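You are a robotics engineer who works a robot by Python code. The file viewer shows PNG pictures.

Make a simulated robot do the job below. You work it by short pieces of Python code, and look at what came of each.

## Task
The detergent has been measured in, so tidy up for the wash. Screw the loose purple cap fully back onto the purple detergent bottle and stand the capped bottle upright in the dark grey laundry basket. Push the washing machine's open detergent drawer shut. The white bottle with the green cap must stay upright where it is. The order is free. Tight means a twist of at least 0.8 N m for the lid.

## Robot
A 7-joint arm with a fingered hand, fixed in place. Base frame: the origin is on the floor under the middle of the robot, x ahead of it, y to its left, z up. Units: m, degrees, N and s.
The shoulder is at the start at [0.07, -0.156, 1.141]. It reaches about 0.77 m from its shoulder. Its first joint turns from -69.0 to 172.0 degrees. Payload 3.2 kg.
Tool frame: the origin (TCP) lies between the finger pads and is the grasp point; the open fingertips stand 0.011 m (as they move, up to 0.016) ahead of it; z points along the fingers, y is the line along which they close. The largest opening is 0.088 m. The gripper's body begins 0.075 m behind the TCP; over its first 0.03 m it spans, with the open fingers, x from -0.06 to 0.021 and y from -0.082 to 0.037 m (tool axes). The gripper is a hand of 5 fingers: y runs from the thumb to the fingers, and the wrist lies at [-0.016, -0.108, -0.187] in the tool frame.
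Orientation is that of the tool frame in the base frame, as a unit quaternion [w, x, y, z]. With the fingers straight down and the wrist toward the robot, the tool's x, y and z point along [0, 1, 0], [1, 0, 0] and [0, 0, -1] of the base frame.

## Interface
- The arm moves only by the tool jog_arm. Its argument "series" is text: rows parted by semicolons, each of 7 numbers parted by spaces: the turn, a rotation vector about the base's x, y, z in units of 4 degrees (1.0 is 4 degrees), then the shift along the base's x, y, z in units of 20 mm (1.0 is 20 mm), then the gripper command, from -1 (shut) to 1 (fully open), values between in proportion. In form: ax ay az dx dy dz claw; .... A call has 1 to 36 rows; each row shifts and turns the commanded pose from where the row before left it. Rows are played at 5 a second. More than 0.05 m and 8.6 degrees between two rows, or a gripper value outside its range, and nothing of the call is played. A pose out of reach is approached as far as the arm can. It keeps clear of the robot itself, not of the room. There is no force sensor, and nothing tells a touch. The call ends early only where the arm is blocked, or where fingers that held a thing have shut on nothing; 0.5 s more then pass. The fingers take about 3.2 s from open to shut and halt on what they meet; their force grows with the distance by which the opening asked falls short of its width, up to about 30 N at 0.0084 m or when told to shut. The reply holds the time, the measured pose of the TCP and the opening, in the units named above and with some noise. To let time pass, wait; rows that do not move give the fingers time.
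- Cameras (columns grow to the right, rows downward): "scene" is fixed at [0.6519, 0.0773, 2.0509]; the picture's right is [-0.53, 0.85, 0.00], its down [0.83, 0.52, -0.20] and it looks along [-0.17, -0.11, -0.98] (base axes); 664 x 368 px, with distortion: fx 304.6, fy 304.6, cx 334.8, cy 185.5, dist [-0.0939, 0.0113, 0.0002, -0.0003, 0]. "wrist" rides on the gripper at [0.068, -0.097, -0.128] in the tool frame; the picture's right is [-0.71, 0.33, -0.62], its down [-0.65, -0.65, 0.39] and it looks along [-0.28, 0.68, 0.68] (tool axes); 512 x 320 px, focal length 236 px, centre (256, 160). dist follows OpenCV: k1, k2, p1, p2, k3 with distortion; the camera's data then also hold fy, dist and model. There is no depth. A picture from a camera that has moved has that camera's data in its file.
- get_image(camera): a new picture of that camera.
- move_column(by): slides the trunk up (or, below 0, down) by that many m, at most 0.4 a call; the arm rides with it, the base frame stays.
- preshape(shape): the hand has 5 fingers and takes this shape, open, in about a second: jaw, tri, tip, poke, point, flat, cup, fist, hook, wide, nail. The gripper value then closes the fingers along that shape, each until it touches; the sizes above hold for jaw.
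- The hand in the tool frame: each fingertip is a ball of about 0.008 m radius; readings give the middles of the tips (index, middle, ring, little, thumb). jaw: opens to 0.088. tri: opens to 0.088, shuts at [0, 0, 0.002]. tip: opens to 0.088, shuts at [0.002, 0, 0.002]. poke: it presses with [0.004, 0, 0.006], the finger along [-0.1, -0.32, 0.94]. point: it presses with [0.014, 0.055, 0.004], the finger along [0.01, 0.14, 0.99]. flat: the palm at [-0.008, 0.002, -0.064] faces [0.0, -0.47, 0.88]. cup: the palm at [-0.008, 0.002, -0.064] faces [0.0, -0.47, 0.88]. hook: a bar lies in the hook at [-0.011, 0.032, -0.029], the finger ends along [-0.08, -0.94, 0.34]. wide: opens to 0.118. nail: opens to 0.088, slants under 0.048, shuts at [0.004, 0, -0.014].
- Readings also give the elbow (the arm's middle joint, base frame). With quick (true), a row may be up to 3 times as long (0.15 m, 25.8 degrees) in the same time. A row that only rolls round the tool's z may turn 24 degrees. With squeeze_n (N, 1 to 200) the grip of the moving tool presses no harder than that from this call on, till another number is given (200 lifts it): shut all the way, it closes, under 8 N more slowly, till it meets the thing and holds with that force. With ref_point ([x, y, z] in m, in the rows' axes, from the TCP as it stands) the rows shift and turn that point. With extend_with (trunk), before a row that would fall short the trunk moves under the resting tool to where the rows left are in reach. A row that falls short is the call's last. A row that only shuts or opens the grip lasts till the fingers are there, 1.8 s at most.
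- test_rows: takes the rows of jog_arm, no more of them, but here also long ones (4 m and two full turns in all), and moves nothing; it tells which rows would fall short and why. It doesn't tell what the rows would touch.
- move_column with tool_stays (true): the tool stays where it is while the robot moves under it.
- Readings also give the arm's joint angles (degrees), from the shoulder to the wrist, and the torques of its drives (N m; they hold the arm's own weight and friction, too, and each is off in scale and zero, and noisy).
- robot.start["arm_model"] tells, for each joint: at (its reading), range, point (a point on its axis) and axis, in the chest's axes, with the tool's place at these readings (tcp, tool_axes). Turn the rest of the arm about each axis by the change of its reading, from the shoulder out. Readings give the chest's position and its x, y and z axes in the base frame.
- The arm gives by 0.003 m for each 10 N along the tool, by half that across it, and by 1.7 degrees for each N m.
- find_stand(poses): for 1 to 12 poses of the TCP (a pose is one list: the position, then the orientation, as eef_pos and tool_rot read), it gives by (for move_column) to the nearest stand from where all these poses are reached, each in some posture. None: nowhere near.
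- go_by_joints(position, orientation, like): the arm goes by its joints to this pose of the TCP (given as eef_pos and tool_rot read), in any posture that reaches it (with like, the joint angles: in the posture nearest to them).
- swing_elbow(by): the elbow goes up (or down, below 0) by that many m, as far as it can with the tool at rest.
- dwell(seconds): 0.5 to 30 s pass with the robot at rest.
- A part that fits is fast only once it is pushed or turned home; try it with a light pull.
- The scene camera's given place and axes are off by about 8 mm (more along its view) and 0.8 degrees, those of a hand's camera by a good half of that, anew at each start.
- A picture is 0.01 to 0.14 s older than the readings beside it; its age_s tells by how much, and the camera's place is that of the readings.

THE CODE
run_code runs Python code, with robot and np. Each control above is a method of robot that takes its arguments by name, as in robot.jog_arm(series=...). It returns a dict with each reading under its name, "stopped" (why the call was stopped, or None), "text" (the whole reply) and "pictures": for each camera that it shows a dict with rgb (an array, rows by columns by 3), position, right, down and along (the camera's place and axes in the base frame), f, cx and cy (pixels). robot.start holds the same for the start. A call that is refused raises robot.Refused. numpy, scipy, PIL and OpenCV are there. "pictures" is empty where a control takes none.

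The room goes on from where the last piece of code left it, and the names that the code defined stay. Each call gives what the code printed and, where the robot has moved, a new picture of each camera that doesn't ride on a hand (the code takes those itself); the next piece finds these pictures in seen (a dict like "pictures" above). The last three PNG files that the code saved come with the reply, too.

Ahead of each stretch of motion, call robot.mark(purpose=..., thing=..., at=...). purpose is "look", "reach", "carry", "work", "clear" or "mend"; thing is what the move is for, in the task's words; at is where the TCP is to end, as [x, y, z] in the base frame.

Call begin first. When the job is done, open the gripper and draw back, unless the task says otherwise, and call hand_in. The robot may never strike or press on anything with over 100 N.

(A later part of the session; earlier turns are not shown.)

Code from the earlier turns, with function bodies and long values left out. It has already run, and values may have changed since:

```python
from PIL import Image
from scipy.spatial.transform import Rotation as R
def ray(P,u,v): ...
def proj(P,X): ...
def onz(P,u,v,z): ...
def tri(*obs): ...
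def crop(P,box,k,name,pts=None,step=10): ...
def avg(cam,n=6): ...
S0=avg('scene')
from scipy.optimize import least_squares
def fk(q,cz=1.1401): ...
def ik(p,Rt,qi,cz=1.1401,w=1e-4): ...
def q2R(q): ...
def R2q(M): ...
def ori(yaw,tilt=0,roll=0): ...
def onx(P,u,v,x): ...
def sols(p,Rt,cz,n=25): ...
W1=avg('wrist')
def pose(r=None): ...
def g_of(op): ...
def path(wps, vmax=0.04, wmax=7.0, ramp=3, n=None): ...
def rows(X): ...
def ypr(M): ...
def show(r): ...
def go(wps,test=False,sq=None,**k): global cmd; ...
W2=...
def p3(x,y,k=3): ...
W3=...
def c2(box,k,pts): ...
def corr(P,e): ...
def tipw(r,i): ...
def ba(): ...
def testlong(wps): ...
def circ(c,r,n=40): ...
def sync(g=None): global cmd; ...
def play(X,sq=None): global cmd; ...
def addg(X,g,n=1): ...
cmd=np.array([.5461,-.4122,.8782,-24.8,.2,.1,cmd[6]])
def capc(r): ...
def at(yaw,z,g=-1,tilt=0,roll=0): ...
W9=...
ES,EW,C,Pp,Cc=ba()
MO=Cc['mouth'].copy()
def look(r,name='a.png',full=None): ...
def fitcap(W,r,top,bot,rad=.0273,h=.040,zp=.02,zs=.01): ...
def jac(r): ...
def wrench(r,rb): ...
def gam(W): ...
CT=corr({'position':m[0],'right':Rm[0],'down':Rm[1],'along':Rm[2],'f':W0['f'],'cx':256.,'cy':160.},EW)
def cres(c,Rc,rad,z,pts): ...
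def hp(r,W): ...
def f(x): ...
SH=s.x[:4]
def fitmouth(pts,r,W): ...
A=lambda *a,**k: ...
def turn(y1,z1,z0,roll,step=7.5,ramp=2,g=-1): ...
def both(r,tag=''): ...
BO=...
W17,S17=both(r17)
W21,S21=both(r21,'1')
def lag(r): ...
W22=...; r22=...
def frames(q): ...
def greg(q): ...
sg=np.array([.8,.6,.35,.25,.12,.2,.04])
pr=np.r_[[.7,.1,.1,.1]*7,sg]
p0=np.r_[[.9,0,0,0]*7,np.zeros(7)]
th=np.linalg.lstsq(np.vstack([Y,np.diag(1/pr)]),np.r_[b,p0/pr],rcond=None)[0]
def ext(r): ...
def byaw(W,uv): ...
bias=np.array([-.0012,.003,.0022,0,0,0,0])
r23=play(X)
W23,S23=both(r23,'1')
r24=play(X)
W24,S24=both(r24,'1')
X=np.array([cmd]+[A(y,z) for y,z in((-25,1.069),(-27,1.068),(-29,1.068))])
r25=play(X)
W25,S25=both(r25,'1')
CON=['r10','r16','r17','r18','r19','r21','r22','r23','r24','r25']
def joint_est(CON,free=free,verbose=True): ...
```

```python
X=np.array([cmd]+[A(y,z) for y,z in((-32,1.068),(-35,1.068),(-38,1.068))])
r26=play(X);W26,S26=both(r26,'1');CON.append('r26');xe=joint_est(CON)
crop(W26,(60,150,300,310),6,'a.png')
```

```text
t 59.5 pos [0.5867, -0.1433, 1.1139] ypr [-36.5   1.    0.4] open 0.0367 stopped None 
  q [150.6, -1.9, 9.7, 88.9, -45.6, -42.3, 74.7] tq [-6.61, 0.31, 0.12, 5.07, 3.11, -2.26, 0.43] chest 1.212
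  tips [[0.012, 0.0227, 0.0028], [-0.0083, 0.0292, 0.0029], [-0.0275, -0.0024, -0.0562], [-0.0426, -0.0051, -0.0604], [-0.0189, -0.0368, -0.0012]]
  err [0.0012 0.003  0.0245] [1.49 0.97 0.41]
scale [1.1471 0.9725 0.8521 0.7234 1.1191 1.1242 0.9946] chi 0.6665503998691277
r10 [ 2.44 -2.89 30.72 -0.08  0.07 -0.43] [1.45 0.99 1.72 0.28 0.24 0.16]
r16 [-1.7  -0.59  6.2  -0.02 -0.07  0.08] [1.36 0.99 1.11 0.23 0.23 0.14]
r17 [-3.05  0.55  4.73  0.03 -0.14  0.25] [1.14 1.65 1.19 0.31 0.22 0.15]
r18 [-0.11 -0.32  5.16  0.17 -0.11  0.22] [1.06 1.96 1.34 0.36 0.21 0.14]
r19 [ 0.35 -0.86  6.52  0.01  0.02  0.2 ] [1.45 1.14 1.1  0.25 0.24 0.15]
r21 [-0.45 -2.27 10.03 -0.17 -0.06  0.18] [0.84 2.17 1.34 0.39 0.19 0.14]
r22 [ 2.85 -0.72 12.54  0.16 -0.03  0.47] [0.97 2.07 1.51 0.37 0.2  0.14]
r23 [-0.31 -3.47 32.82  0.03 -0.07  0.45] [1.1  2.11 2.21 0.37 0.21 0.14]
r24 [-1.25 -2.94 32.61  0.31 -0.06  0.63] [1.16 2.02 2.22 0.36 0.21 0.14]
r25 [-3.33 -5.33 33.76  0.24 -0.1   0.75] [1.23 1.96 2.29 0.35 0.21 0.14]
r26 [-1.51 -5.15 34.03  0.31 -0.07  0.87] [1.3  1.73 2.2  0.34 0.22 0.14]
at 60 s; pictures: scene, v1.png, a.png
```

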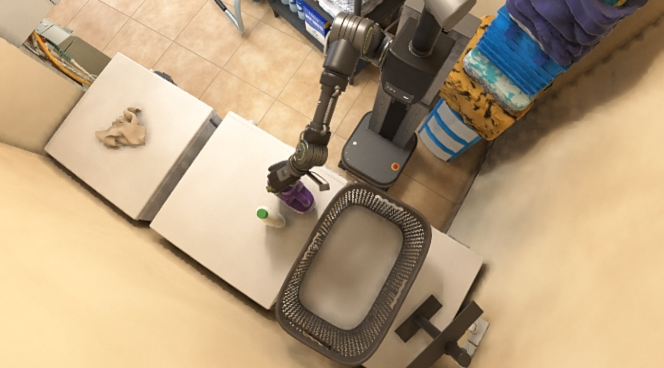

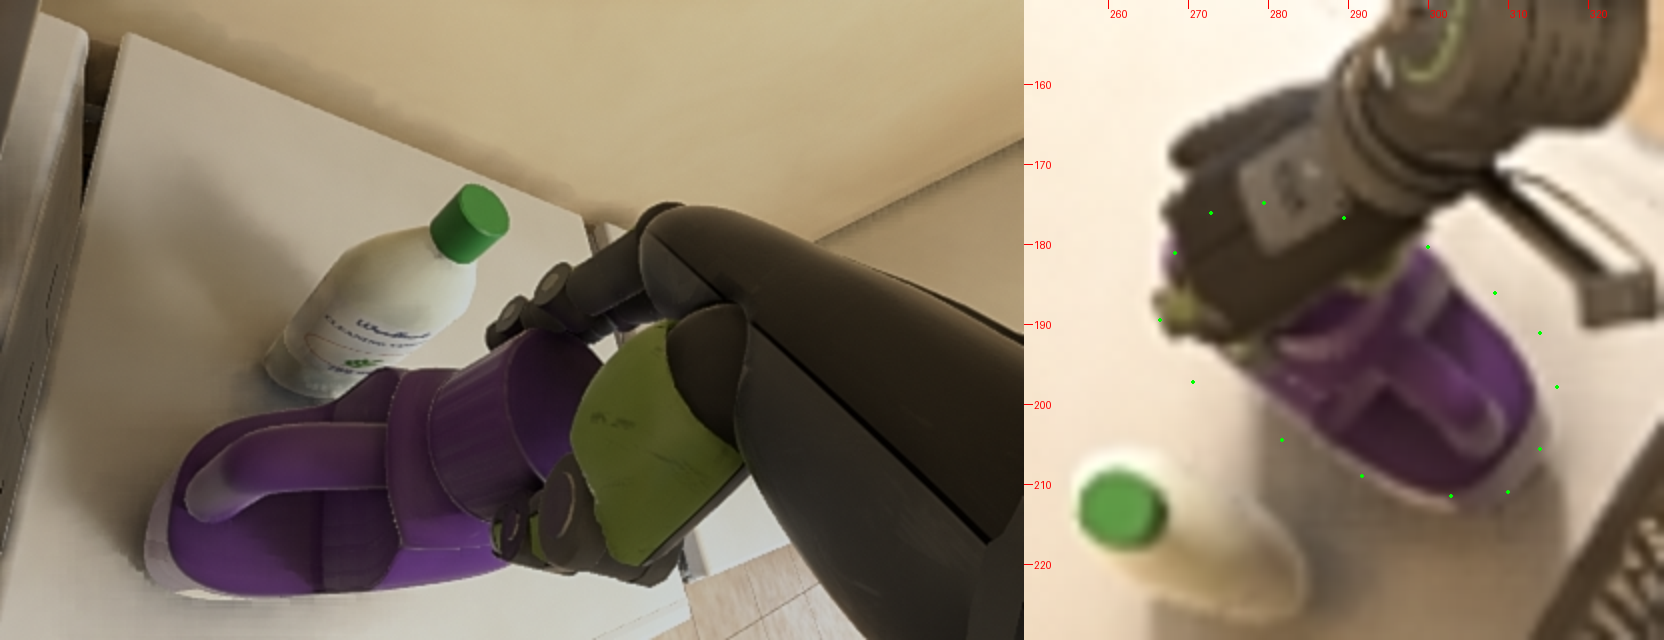

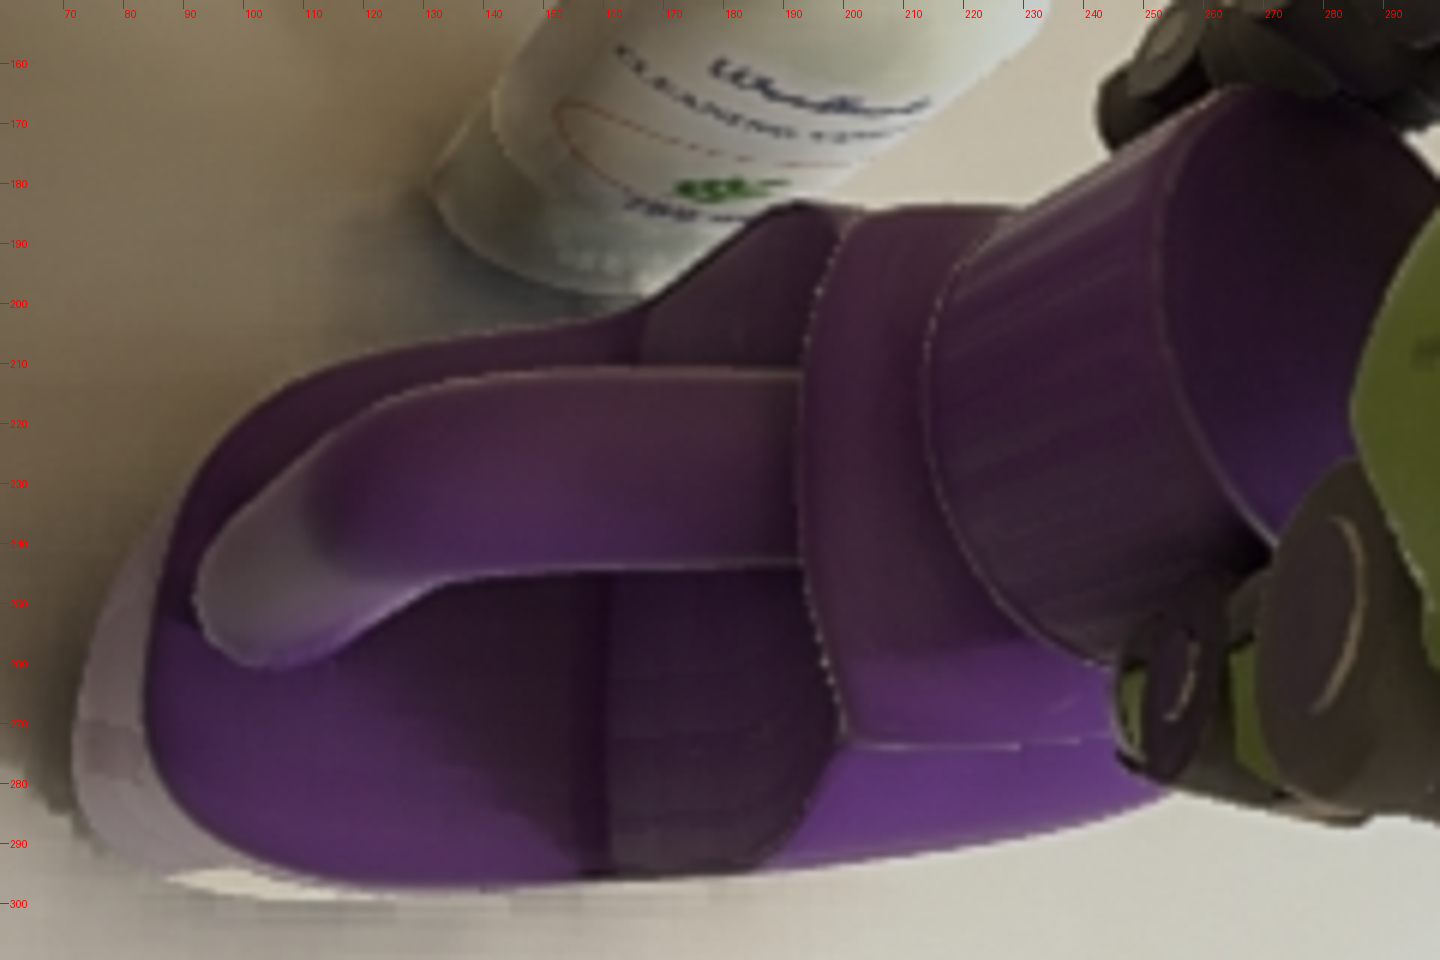

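```python
b0=bias.copy();X=[cmd]
for k,(y,z) in zip((.4,.8,1,1),((-39,1.067),(-41,1.066),(-44,1.066),(-47,1.066))):
    bias=b0-k*np.array([.006,.001,0,0,0,0,0]);X.append(A(y,z))
r27=play(np.array(X));W27,S27=both(r27,'1');CON.append('r27');xe=joint_est(CON)
crop(W27,(60,150,300,310),6,'a.png')
```

```text
t 60.6 pos [0.5895, -0.143, 1.1136] ypr [-45.2   1.3   0.5] open 0.0353 stopped None 
  q [147.2, -5.7, 8.4, 83.4, -42.4, -48.0, 80.5] tq [-6.47, 0.89, 0.38, 3.66, 3.25, -0.66, 0.75] chest 1.2119
  tips [[0.0108, 0.0204, 0.0033], [-0.008, 0.0277, 0.002], [-0.0275, -0.0024, -0.0562], [-0.0426, -0.0051, -0.0604], [-0.0225, -0.0356, -0.0027]]
  err [-0.0006  0.003   0.0258] [1.77 1.3  0.45]
scale [1.1485 0.9654 0.8521 0.7208 1.1335 1.1239 0.9861] chi 0.6573950851024265
r10 [ 2.48 -2.87 30.75 -0.12  0.07 -0.44] [1.45 0.99 1.71 0.27 0.24 0.16]
r16 [-1.69 -0.6   6.21 -0.03 -0.07  0.08] [1.36 1.   1.11 0.23 0.23 0.15]
r17 [-3.05  0.55  4.74  0.02 -0.14  0.25] [1.14 1.65 1.19 0.31 0.22 0.15]
r18 [-0.11 -0.3   5.19  0.17 -0.1   0.22] [1.06 1.96 1.34 0.36 0.21 0.14]
r19 [ 0.32 -0.81  6.55  0.01  0.02  0.21] [1.45 1.14 1.1  0.25 0.24 0.15]
r21 [-0.44 -2.25 10.06 -0.17 -0.06  0.18] [0.85 2.17 1.33 0.39 0.19 0.14]
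r22 [ 2.86 -0.73 12.6   0.14 -0.04  0.48] [0.97 2.07 1.5  0.37 0.2  0.14]
r23 [-0.34 -3.56 32.92 -0.02 -0.08  0.46] [1.1  2.08 2.19 0.37 0.21 0.14]
r24 [-1.3  -3.02 32.72  0.26 -0.07  0.64] [1.16 1.99 2.19 0.36 0.21 0.14]
r25 [-3.39 -5.4  33.88  0.18 -0.1   0.75] [1.22 1.93 2.27 0.35 0.21 0.14]
r26 [-1.57 -5.19 34.17  0.24 -0.07  0.88] [1.29 1.71 2.18 0.33 0.22 0.14]
r27 [ 2.47  0.02 35.94  0.3   0.02  0.98] [1.33 1.49 2.04 0.31 0.22 0.15]
at 61 s; pictures: scene, v1.png, a.png
```

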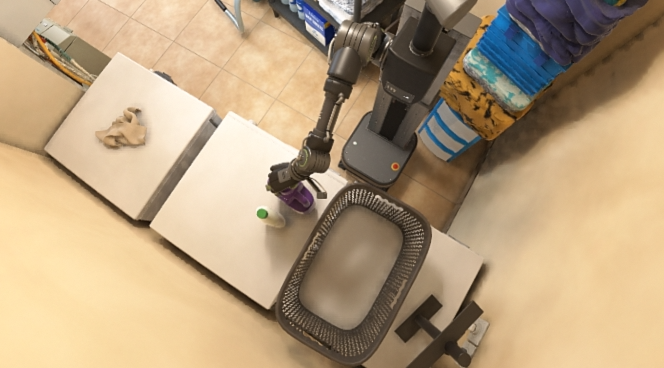

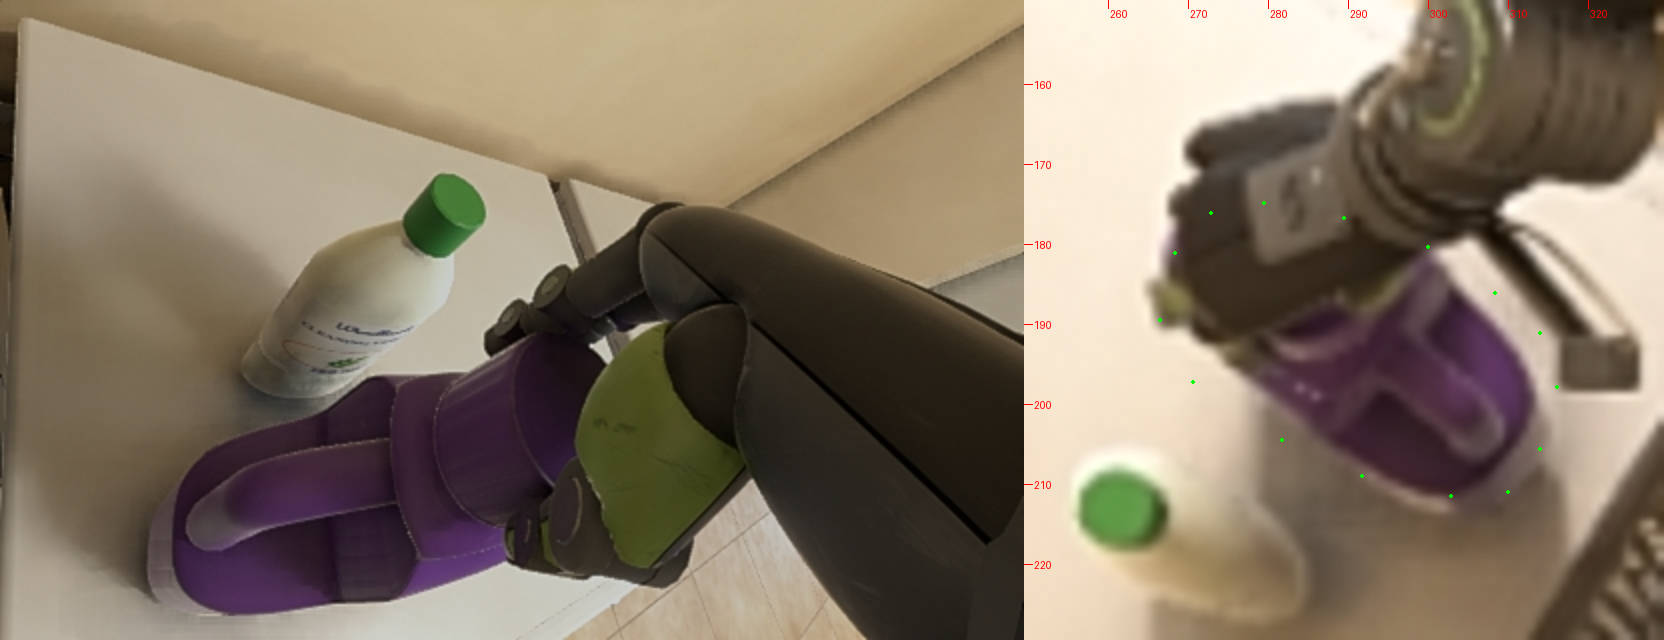

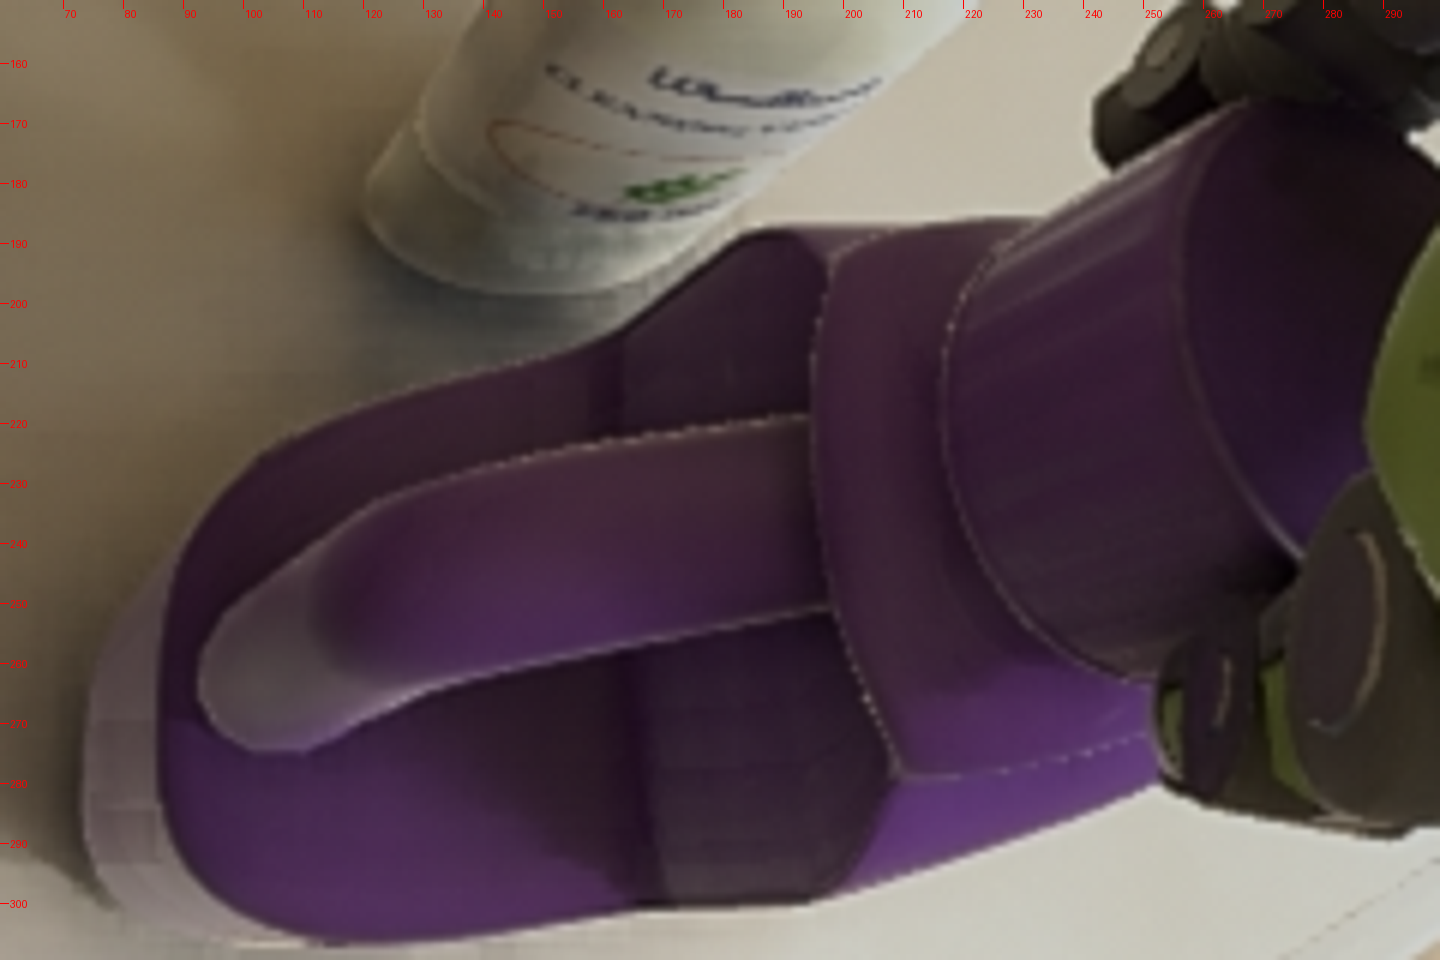

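```python
from scipy.ndimage import map_coordinates,gaussian_filter1d
B2=(60,150)
E={22:([(1200,55),(1120,105),(1085,190),(1082,290),(1105,390),(1290,85),(1390,165)],[(900,235),(868,300),(860,380),(875,465),(915,535),(955,578)],r22,W22),
23:([(1240,78),(1170,120),(1133,200),(1130,310),(1160,420),(1215,510),(1340,113),(1420,185)],[(935,260),(905,320),(897,400),(912,490),(960,575),(1030,635)],r23,W23),
24:([(1245,80),(1178,122),(1143,200),(1138,310),(1168,420),(1230,515),(1345,113),(1425,185)],[(945,258),(915,320),(905,400),(922,500),(975,590),(1045,645)],r24,W24),
25:([(1255,84),(1190,125),(1155,200),(1148,310),(1180,425),(1250,530),(1355,113),(1430,180)],[(950,260),(922,320),(913,400),(930,505),(985,595),(1060,650)],r25,W25),
26:([(1265,84),(1200,125),(1165,200),(1162,315),(1195,430),(1270,538),(1365,112),(1432,170)],[(962,262),(935,320),(925,400),(943,508),(998,600),(1075,655)],r26,W26),
27:([(1285,98),(1220,140),(1186,215),(1183,330),(1218,445),(1295,550),(1385,123),(1435,165)],[(980,275),(953,335),(943,410),(963,520),(1020,615),(1100,672)],r27,avg('wrist',20))}
ang=np.radians(np.arange(-120,10,.25));strips=[];prof={}
for k,(top,bt,r,W) in E.items():
    top=c2(B2,6,top);bt=c2(B2,6,bt)
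    def f(y):
        Rc=R.from_rotvec([y[3],y[4],0]).as_matrix();tp=(np.array(r['fingertips'])[[0,1,4]]-y[:3])@Rc
        return np.r_[cres(y[:3],Rc,SH[0],-SH[2],top),cres(y[:3],Rc,SH[1],0,bt),(np.linalg.norm(tp[:,:2],axis=1)-.0335)/.0007]
    y=least_squares(f,[-.005,-.004,.022,0,0],x_scale=.01).x;Rc=R.from_rotvec([y[3],y[4],0]).as_matrix();p,M=hp(r,W);print(k,y[:3],np.degrees(y[3:]).round(1),'world',p+M@y[:3],-M@Rc[:,2])
    zs=np.linspace(-.034,-.004,60);G=np.stack([.0277*np.cos(ang)[None]+0*zs[:,None],.0277*np.sin(ang)[None]+0*zs[:,None],zs[:,None]+0*ang[None]],-1)
    uv=proj(CT,y[:3]+G.reshape(-1,3)@Rc.T);I=map_coordinates(W['rgb'].astype(float).mean(2),[uv[:,1],uv[:,0]],order=3).reshape(60,-1)
    I=np.log(I);I-=gaussian_filter1d(I,20,axis=1);prof[k]=I.mean(0);strips+= [I,np.tile(prof[k],(20,1))]
Image.fromarray(np.clip(128+np.vstack(strips)*2000,0,255).astype(np.uint8)).resize((1560,960)).save('a.png')
```

```text
22 [-0.0021 -0.0029  0.0236] [0.2 1.1] world [ 0.5829 -0.1452  1.0942] [ 0.0002 -0.0149  0.9999]
23 [-0.0067 -0.0045  0.0213] [1.7 0.9] world [ 0.5824 -0.1452  1.0932] [ 0.0098 -0.0206  0.9997]
24 [-0.0076 -0.0046  0.0208] [2.1 0.6] world [ 0.5804 -0.146   1.0937] [ 0.0114 -0.0166  0.9998]
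25 [-0.008  -0.0045  0.02  ] [1.7 1.1] world [ 0.5803 -0.1461  1.0947] [-0.0018 -0.0264  0.9996]
26 [-0.0092 -0.0045  0.019 ] [1.9 0.5] world [ 0.5775 -0.1485  1.0952] [ 0.004  -0.0221  0.9997]
27 [-0.0117 -0.005   0.0179] [2.1 0.1] world [ 0.5786 -0.148   1.0956] [ 0.0039 -0.0169  0.9999]
at 61 s; pictures: a.png
```

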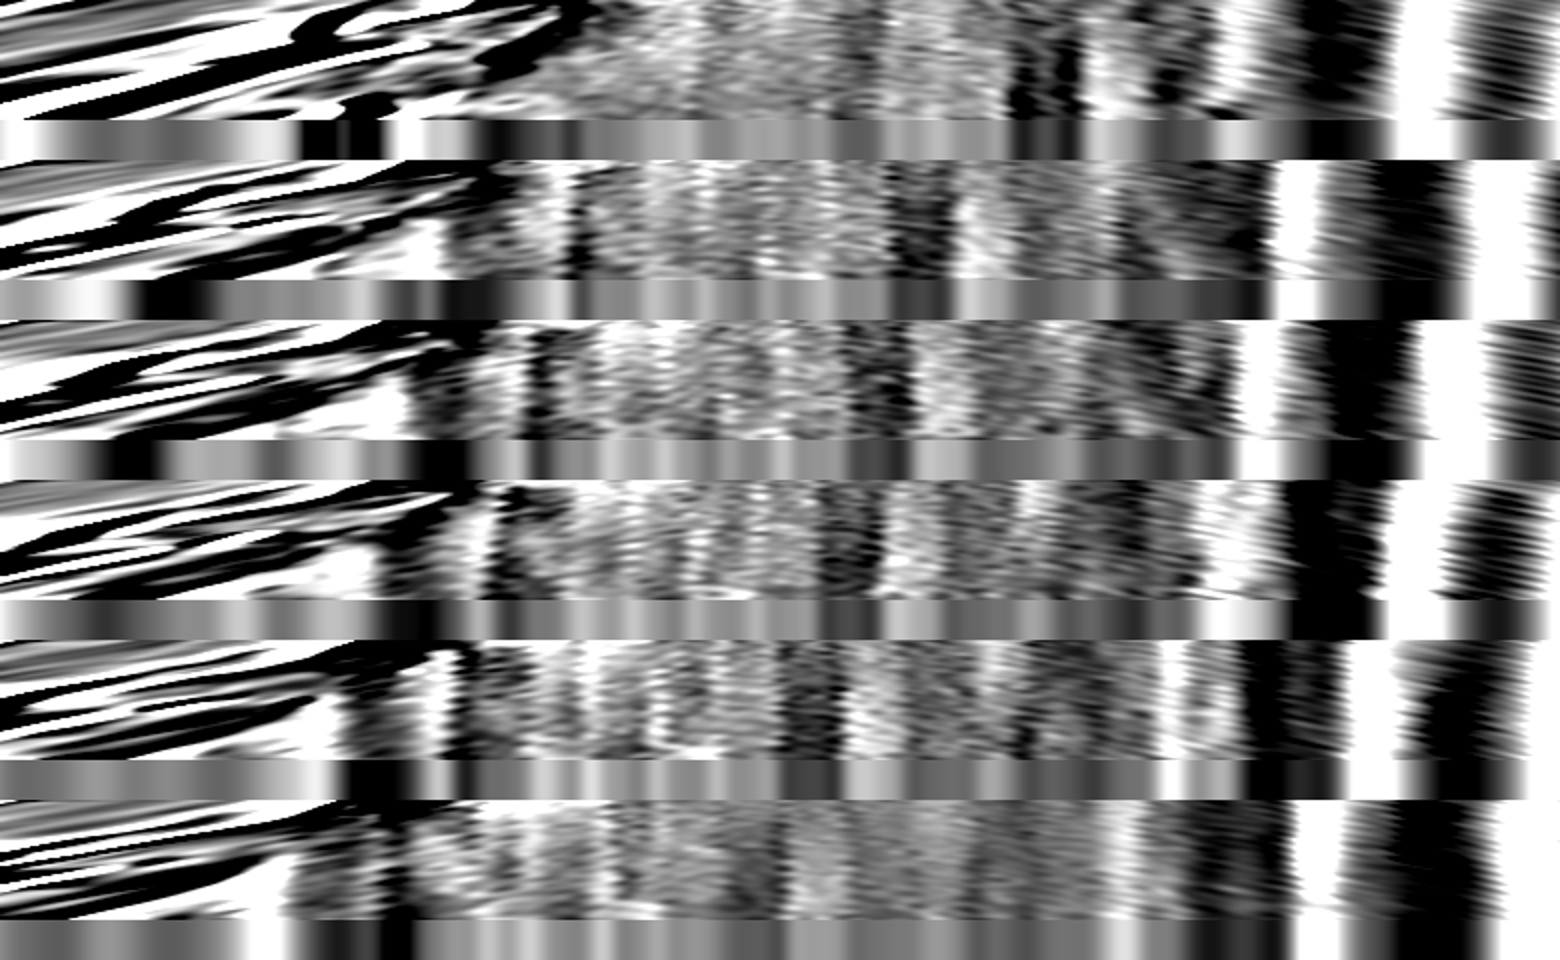

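```python
X=np.array([cmd]+[A(y,z) for y,z in((-48,1.064),(-50,1.062),(-53,1.062),(-55,1.062))])
r28=play(X);W28,S28=both(r28,'1');CON.append('r28');xe=joint_est(CON)
W28=avg('wrist',12);crop(W28,(60,150,300,310),6,'a.png')
```

```text
t 61.8 pos [0.5904, -0.1448, 1.1123] ypr [-53.    1.6   0.4] open 0.0347 stopped None 
  q [144.8, -8.8, 7.1, 79.3, -39.8, -53.4, 85.7] tq [-8.83, 1.09, 1.35, 5.85, 4.65, -1.09, 1.0] chest 1.2119
  tips [[0.0117, 0.0189, 0.003], [-0.008, 0.0277, 0.002], [-0.0275, -0.0024, -0.0562], [-0.0426, -0.0051, -0.0604], [-0.0236, -0.036, -0.0023]]
  err [-0.0005  0.0015  0.0289] [1.97 1.6  0.43]
scale [1.1344 0.9537 0.8459 0.7259 1.1503 1.1341 0.9868] chi 0.6529324062113869
r10 [ 2.4  -2.93 30.98 -0.2   0.08 -0.44] [1.44 0.99 1.71 0.27 0.24 0.16]
r16 [-1.67 -0.61  6.25 -0.05 -0.07  0.07] [1.36 1.   1.12 0.23 0.23 0.14]
r17 [-3.02  0.51  4.76 -0.   -0.13  0.24] [1.14 1.66 1.19 0.31 0.22 0.15]
r18 [-0.12 -0.21  5.22  0.18 -0.1   0.21] [1.06 1.97 1.34 0.36 0.21 0.14]
r19 [ 0.34 -0.76  6.59  0.    0.02  0.21] [1.45 1.14 1.1  0.25 0.24 0.15]
r21 [-0.48 -2.16 10.14 -0.18 -0.05  0.18] [0.85 2.17 1.34 0.39 0.19 0.14]
r22 [ 2.85 -0.57 12.69  0.14 -0.04  0.48] [0.98 2.07 1.5  0.37 0.2  0.14]
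r23 [-0.25 -3.03 33.19 -0.   -0.09  0.46] [1.1  2.06 2.19 0.36 0.21 0.14]
r24 [-1.17 -2.52 32.99  0.26 -0.08  0.64] [1.15 1.97 2.19 0.35 0.21 0.14]
r25 [-3.2  -4.89 34.16  0.18 -0.12  0.76] [1.22 1.9  2.26 0.34 0.21 0.14]
r26 [-1.36 -4.79 34.42  0.22 -0.1   0.89] [1.28 1.69 2.17 0.33 0.22 0.14]
r27 [ 2.67  0.3  36.15  0.27 -0.01  0.98] [1.32 1.48 2.03 0.3  0.22 0.15]
r28 [ 0.16 -3.52 42.17  0.16  0.1   1.34] [1.4  1.37 2.25 0.31 0.23 0.16]
at 62 s; pictures: scene, v1.png, a.png
```

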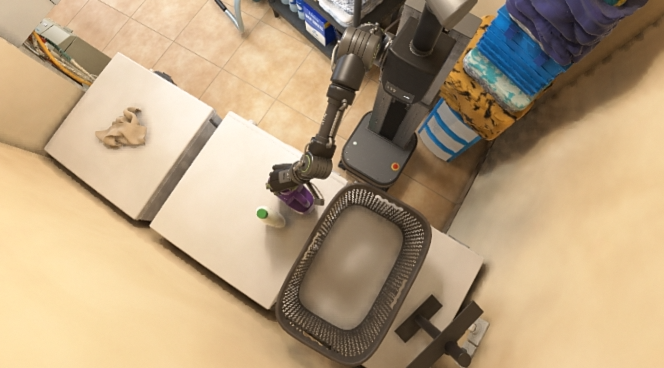

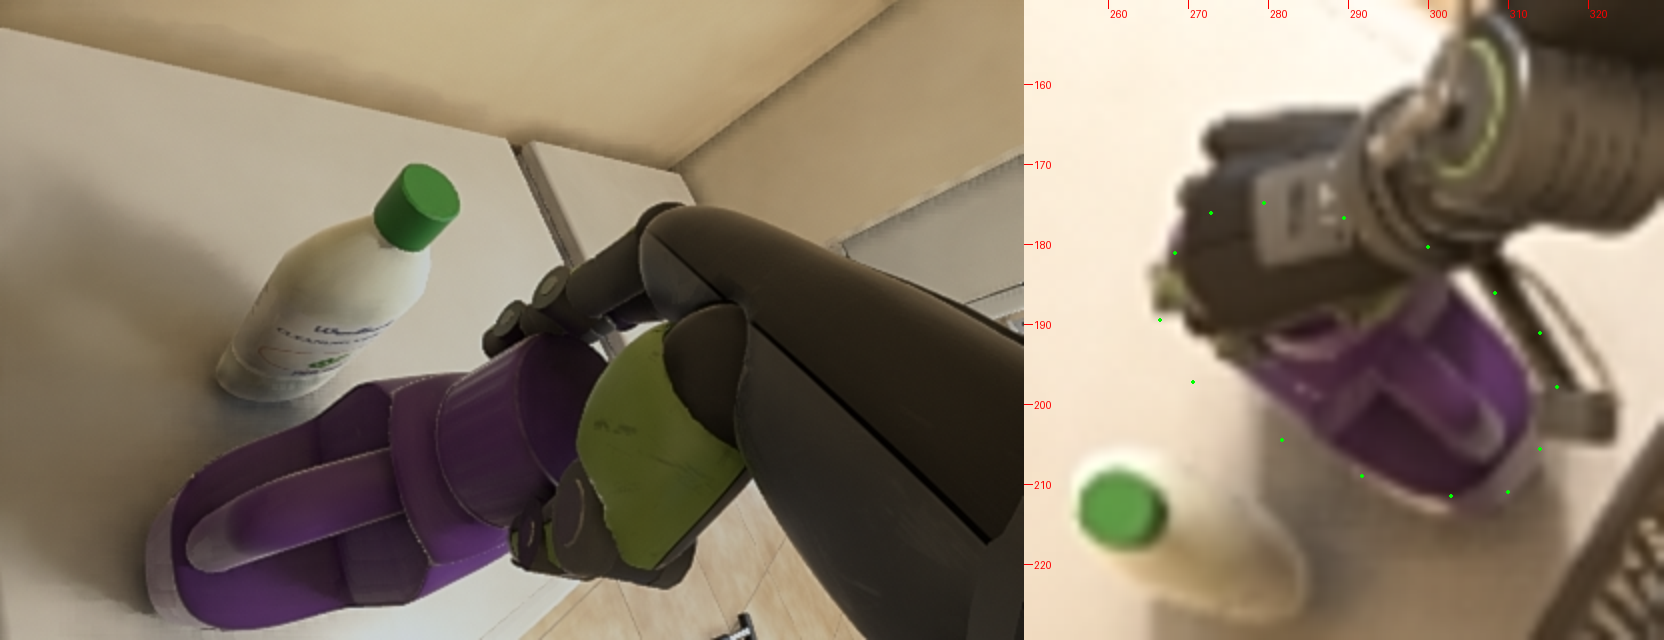

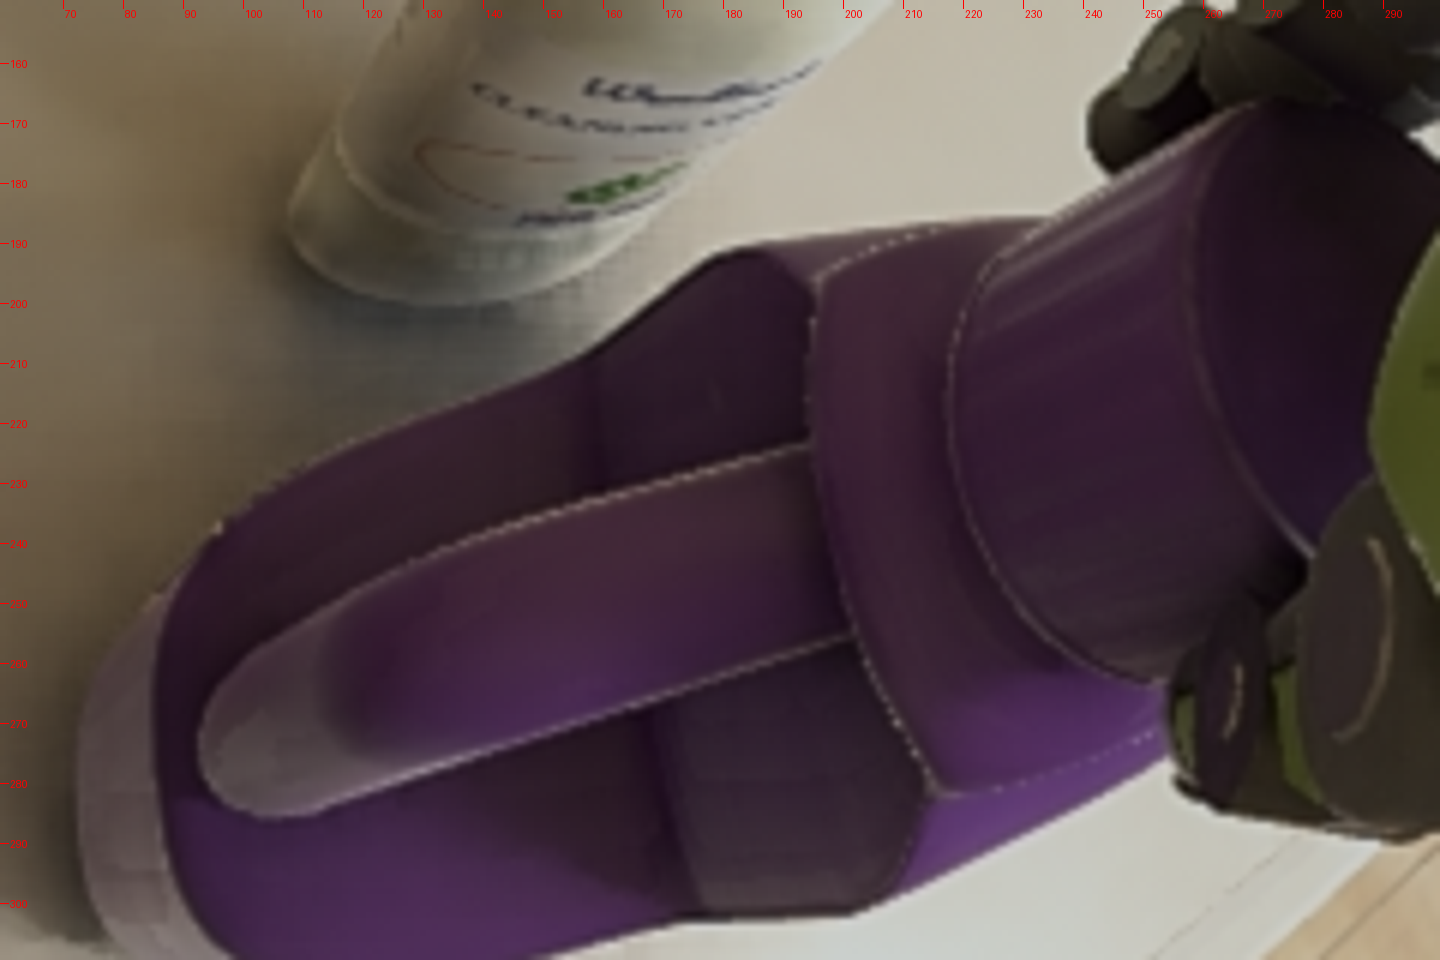

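```python
crop(gam(S0),(265,170,445,368),7,'a.png',step=10);crop(gam(W17),(0,0,370,170),4,'b.png',step=20);crop(gam(W1),(0,0,180,110),8,'c.png')
```

```text
at 62 s; pictures: a.png, b.png, c.png
```

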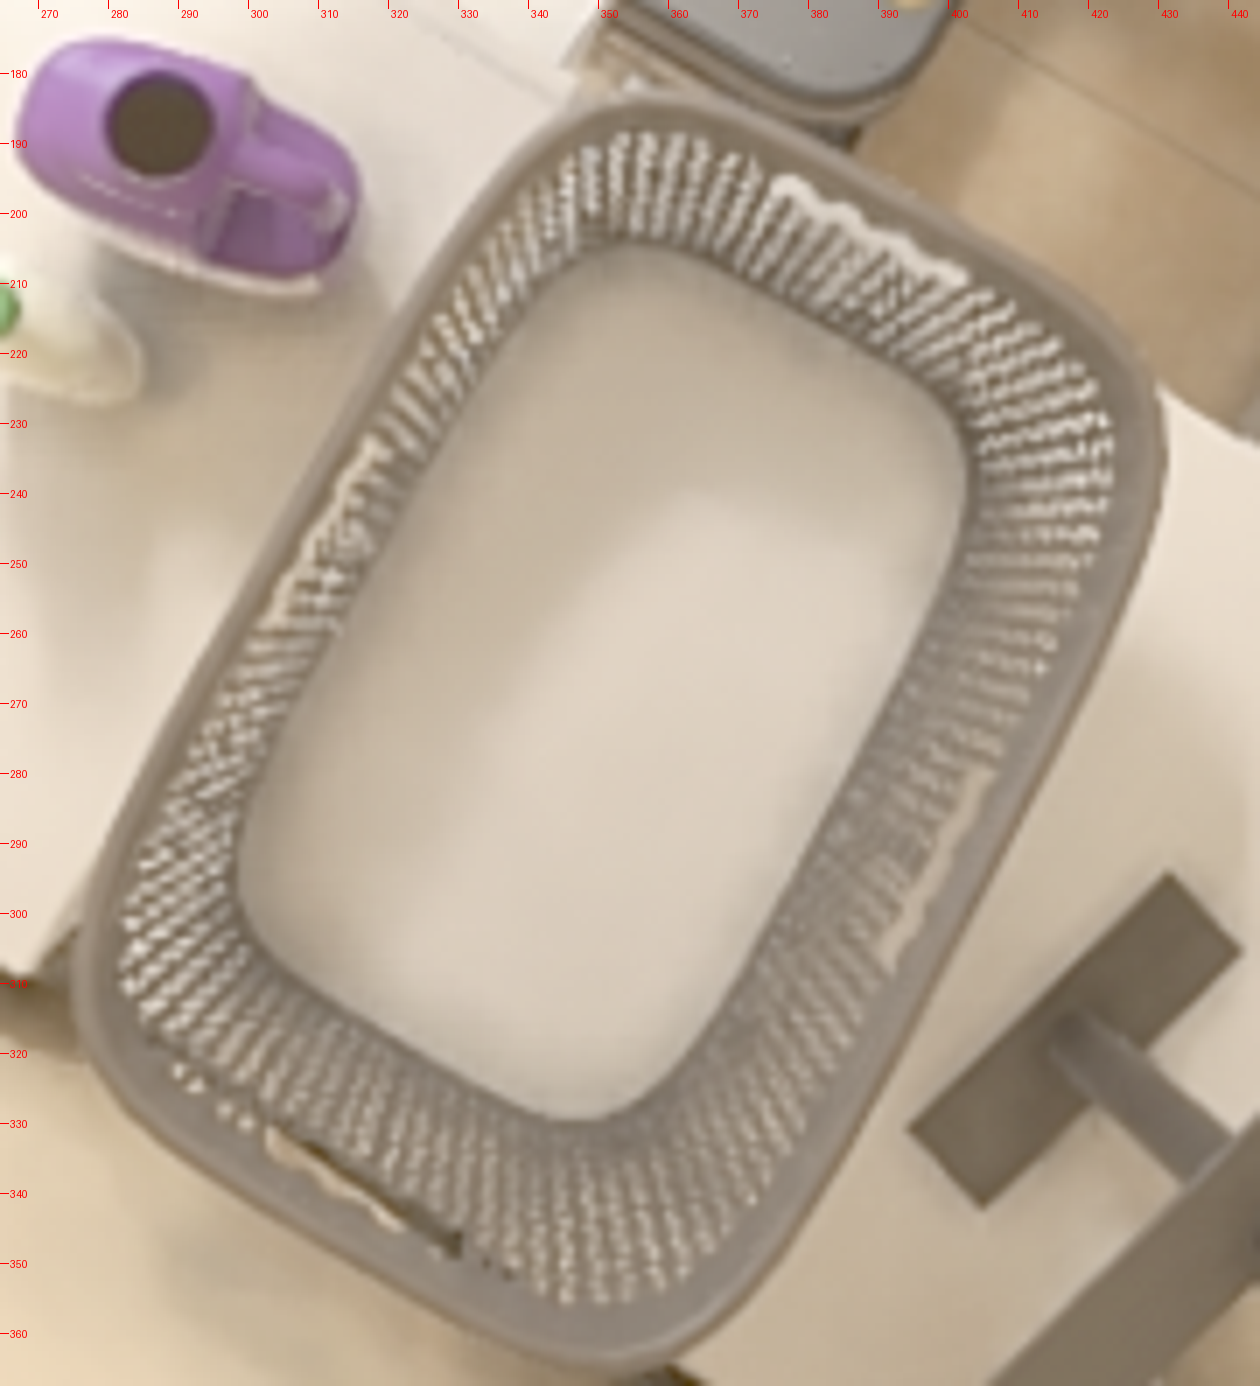

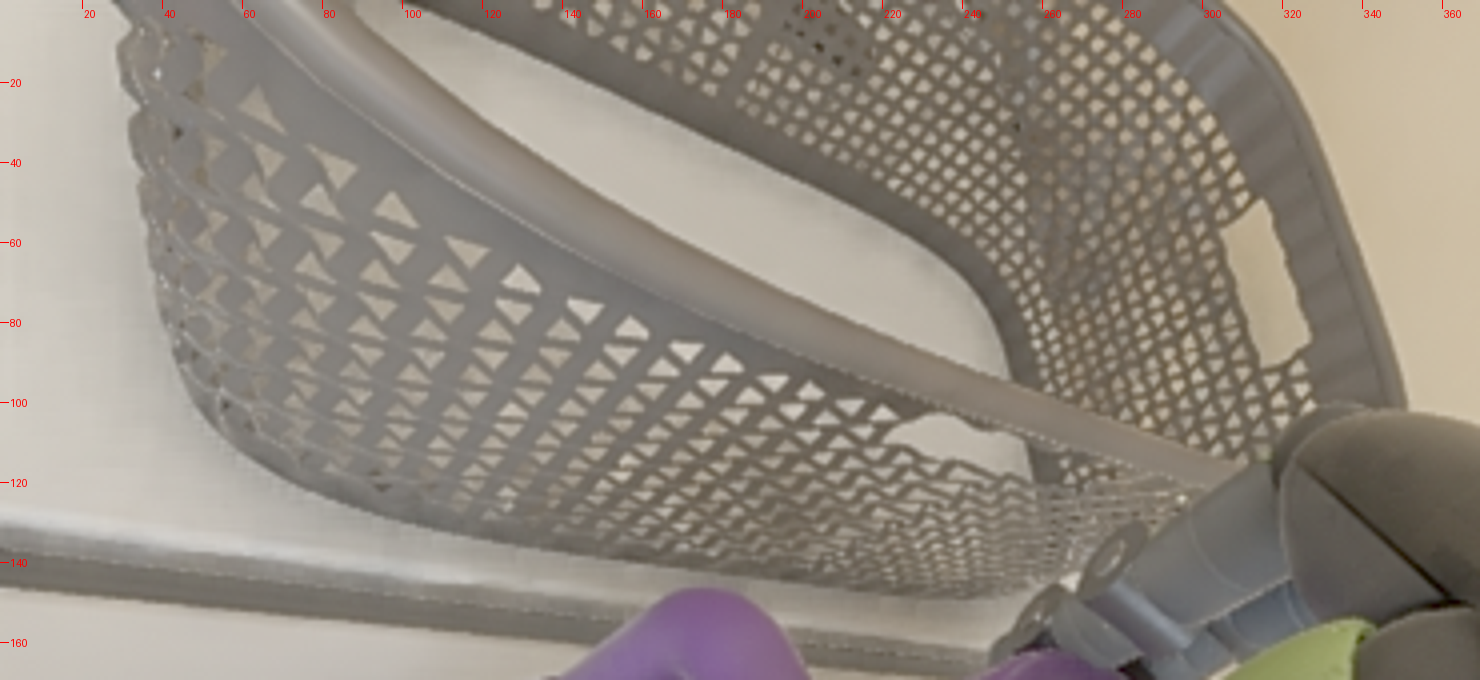

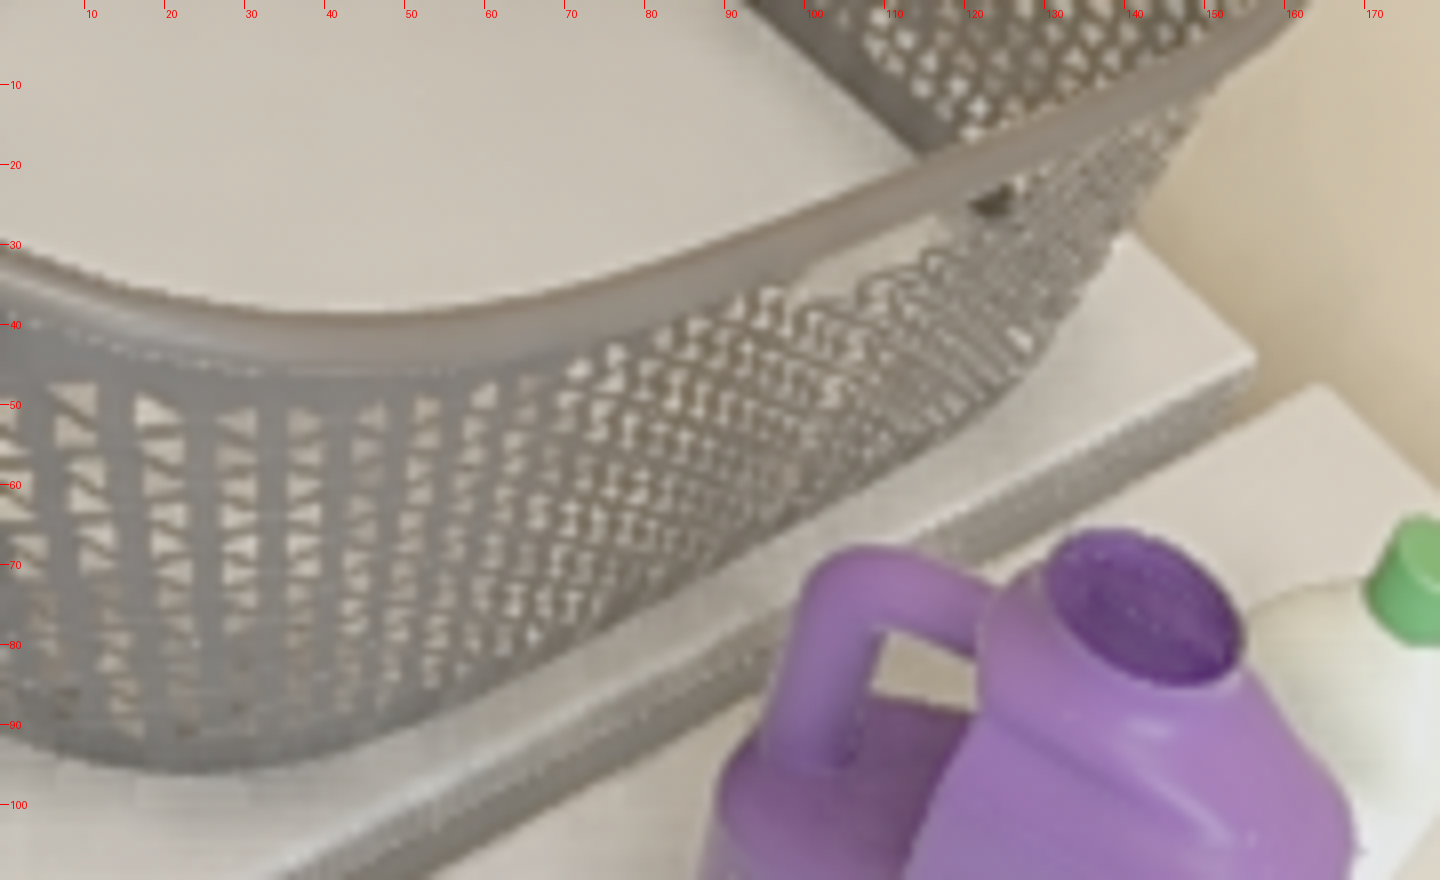

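```python
SC=corr(S0,ES);Bs=(265,170)
rimS=c2(Bs,7,[(650,97),(780,123),(930,205),(1080,295),(1145,380),(1160,470),(1120,600),(1030,770),(930,960),(820,1160),(740,1280),(660,1345),(590,1356),(480,1325),(300,1215),(150,1110),(88,1020),(85,920),(150,770),(250,590),(350,400),(450,240),(540,135)])
flS=c2(Bs,7,[(640,247),(720,275),(830,340),(930,400),(965,470),(945,570),(860,740),(770,920),(700,1050),(640,1105),(570,1120),(480,1090),(350,1015),(265,950),(238,870),(270,760),(360,580),(450,420),(530,305),(585,260)])
def dpoly(P,x):
    a=P;b=np.roll(P,-1,0);t=np.clip(((x-a)*(b-a)).sum(1)/((b-a)**2).sum(1),0,1);return np.min(np.linalg.norm(a+t[:,None]*(b-a)-x,axis=1))
def zfit(Sp,obs,zs):
    for W,pts in obs:
        Q=corr(W,EW);e=[np.mean([dpoly(np.array([onz(SC,*u,z)[:2] for u in Sp]),onz(Q,*uv,z)[:2]) for uv in pts]) for z in zs];print(zs[np.argmin(e)].round(3),round(min(e),4))
zfit(rimS,[(W17,c2((0,0),4,[(330,20),(450,125),(600,235),(800,340),(1000,410),(1200,470),(1290,90),(1380,330)])),(W1,c2((0,0),8,[(20,270),(200,325),(400,342),(600,310),(800,235),(1000,150),(1200,60)]))],np.arange(1.04,1.16,.004))
zfit(flS,[(W17,c2((0,0),4,[(420,10),(600,90),(800,185),(950,265),(1000,340)])),(W1,c2((0,0),8,[(750,5),(910,155)])),(W9,[p3(560,228),p3(650,280),p3(800,388)])],np.arange(.82,.95,.004))
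print(np.array([onz(SC,*u,1.1)[:2] for u in rimS]).T);print(np.array([onz(SC,*u,.865)[:2] for u in flS]).T)
print('dryer BR',tri((corr(W1,EW),*c2((0,0),8,[(1255,352)])[0]),(corr(W22,EW),*p3(355,112,2)),(corr(W21,EW),*p3(481,204,2))))
print('dryer FR',tri((corr(W9,EW),*p3(219,372)),(corr(W3,EW),*p3(626,104)),(corr(W2,EW),*p3(716,306))))
print('bottle outline',np.array([onz(SC,*u,z)[:2]-MO[:2] for u,z in zip(BO,[1.03,1.03,1.03,1.03,1.04,1.05,.96,.96,.96,.96,.87,.87,.87,.87,1.03])]).T)
```

```text
1.088 0.0124
1.076 0.0026
0.848 0.0021
0.844 0.0022
0.852 0.0009
[[ 0.4543  0.4338  0.4311  0.4315  0.4498  0.4814  0.5405  0.6247  0.7164  0.8123  0.8723  0.9126  0.9317  0.945   0.9465  0.9437  0.9264  0.8918  0.8234
   0.7352  0.6417  0.5576  0.4954]
 [ 0.042   0.0987  0.1758  0.2542  0.2978  0.3228  0.3347  0.3361  0.3384  0.3398  0.3359  0.3206  0.2977  0.2515  0.1629  0.0856  0.0429  0.0192  0.009
   0.0048 -0.0018 -0.0014  0.0083]]
[[0.4825 0.4727 0.4723 0.4723 0.4958 0.5489 0.6519 0.7586 0.836  0.8769 0.9028 0.9144 0.9177 0.913  0.8852 0.827  0.7198 0.6199 0.5424 0.5048]
 [0.0707 0.1171 0.188  0.2524 0.2881 0.3054 0.3107 0.3168 0.3192 0.3065 0.2787 0.2299 0.1506 0.094  0.0594 0.0432 0.0339 0.0303 0.0349 0.0482]]
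dryer BR (array([0.9938, 0.0236, 0.8342]), [0.0014, 0.0007, 0.0017])
dryer FR (array([0.396 , 0.0197, 0.8478]), [0.0021, 0.0005, 0.0022])
bottle outline [[ 0.0394  0.0117 -0.011  -0.027  -0.0384 -0.0453 -0.0533 -0.0482 -0.0316 -0.0034  0.0162  0.0327  0.047   0.0529  0.0544]
 [-0.0745 -0.0852 -0.0818 -0.0645 -0.0287  0.0112  0.0298  0.057   0.077   0.0852  0.0718  0.0489  0.0064 -0.0367 -0.0474]]
at 62 s; pictures: none, as the robot has not moved
```

```python
c0=cmd.copy();print(c0)
G=np.array([.5805,-.1485,1.114])
X=[c0,np.r_[c0[0]-.001,c0[1],1.093,-54,0,0,-1],np.r_[c0[0]-.002,c0[1],1.103,-52,0,0,-1],np.r_[c0[0]-.003,c0[1]-.001,1.110,-48,0,0,-1],np.r_[.586,-.148,1.114,-43,0,0,-1],np.r_[.586,-.148,1.114,-43,0,0,g_of(.08)]]
X=np.r_[X,path([X[-1],np.r_[G,-25,0,40,g_of(.08)]],wmax=7,ramp=2)[1:]]
tail=[[.57,-.15,1.25,-25,0,40,-1],[.55,-.14,1.39,-25,0,40,-1],[.55,0,1.40,-20,0,40,-1],[.56,.155,1.39,-17,0,40,-1],[.575,.165,1.25,-17,0,40,-1],[.58,.17,1.11,-17,0,40,-1]]
t=robot.test_rows(series=rows(np.r_[X,tail]))['text'];print(t)
if t.startswith('every'):
    robot.mark(purpose='reach',thing='purple detergent bottle',at=list(G))
    r29=play(X);W29,S29=both(r29,'1');crop(gam(W29),(180,130,310,270),9,'a.png')
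```

```text
[  0.5902  -0.1464   1.0838 -55.       0.       0.      -1.    ]
every row is in reach
fingertips at the last pose, as now bent (base frame): [[0.603, 0.177, 1.117], [0.607, 0.159, 1.105], [0.562, 0.118, 1.137], [0.556, 0.106, 1.131], [0.541, 0.163, 1.099]]
t 66.0 pos [0.5812, -0.1457, 1.116] ypr [-25.4  -0.   40. ] open 0.0801 stopped None 
  q [159.5, 28.5, 3.7, 110.3, -49.7, -1.9, 69.0] tq [12.6, -2.58, 2.63, -3.92, -0.14, 1.15, -0.11] chest 1.212
  tips [[0.0085, 0.0469, 0.0006], [-0.0092, 0.0485, 0.0033], [-0.0275, -0.0039, -0.047], [-0.0417, -0.0066, -0.0521], [-0.0001, -0.0479, 0.0027]]
  err [0.0007 0.0019 0.002 ] [-0.39 -0.03  0.02]
at 66 s; pictures: scene, v1.png, a.png
```

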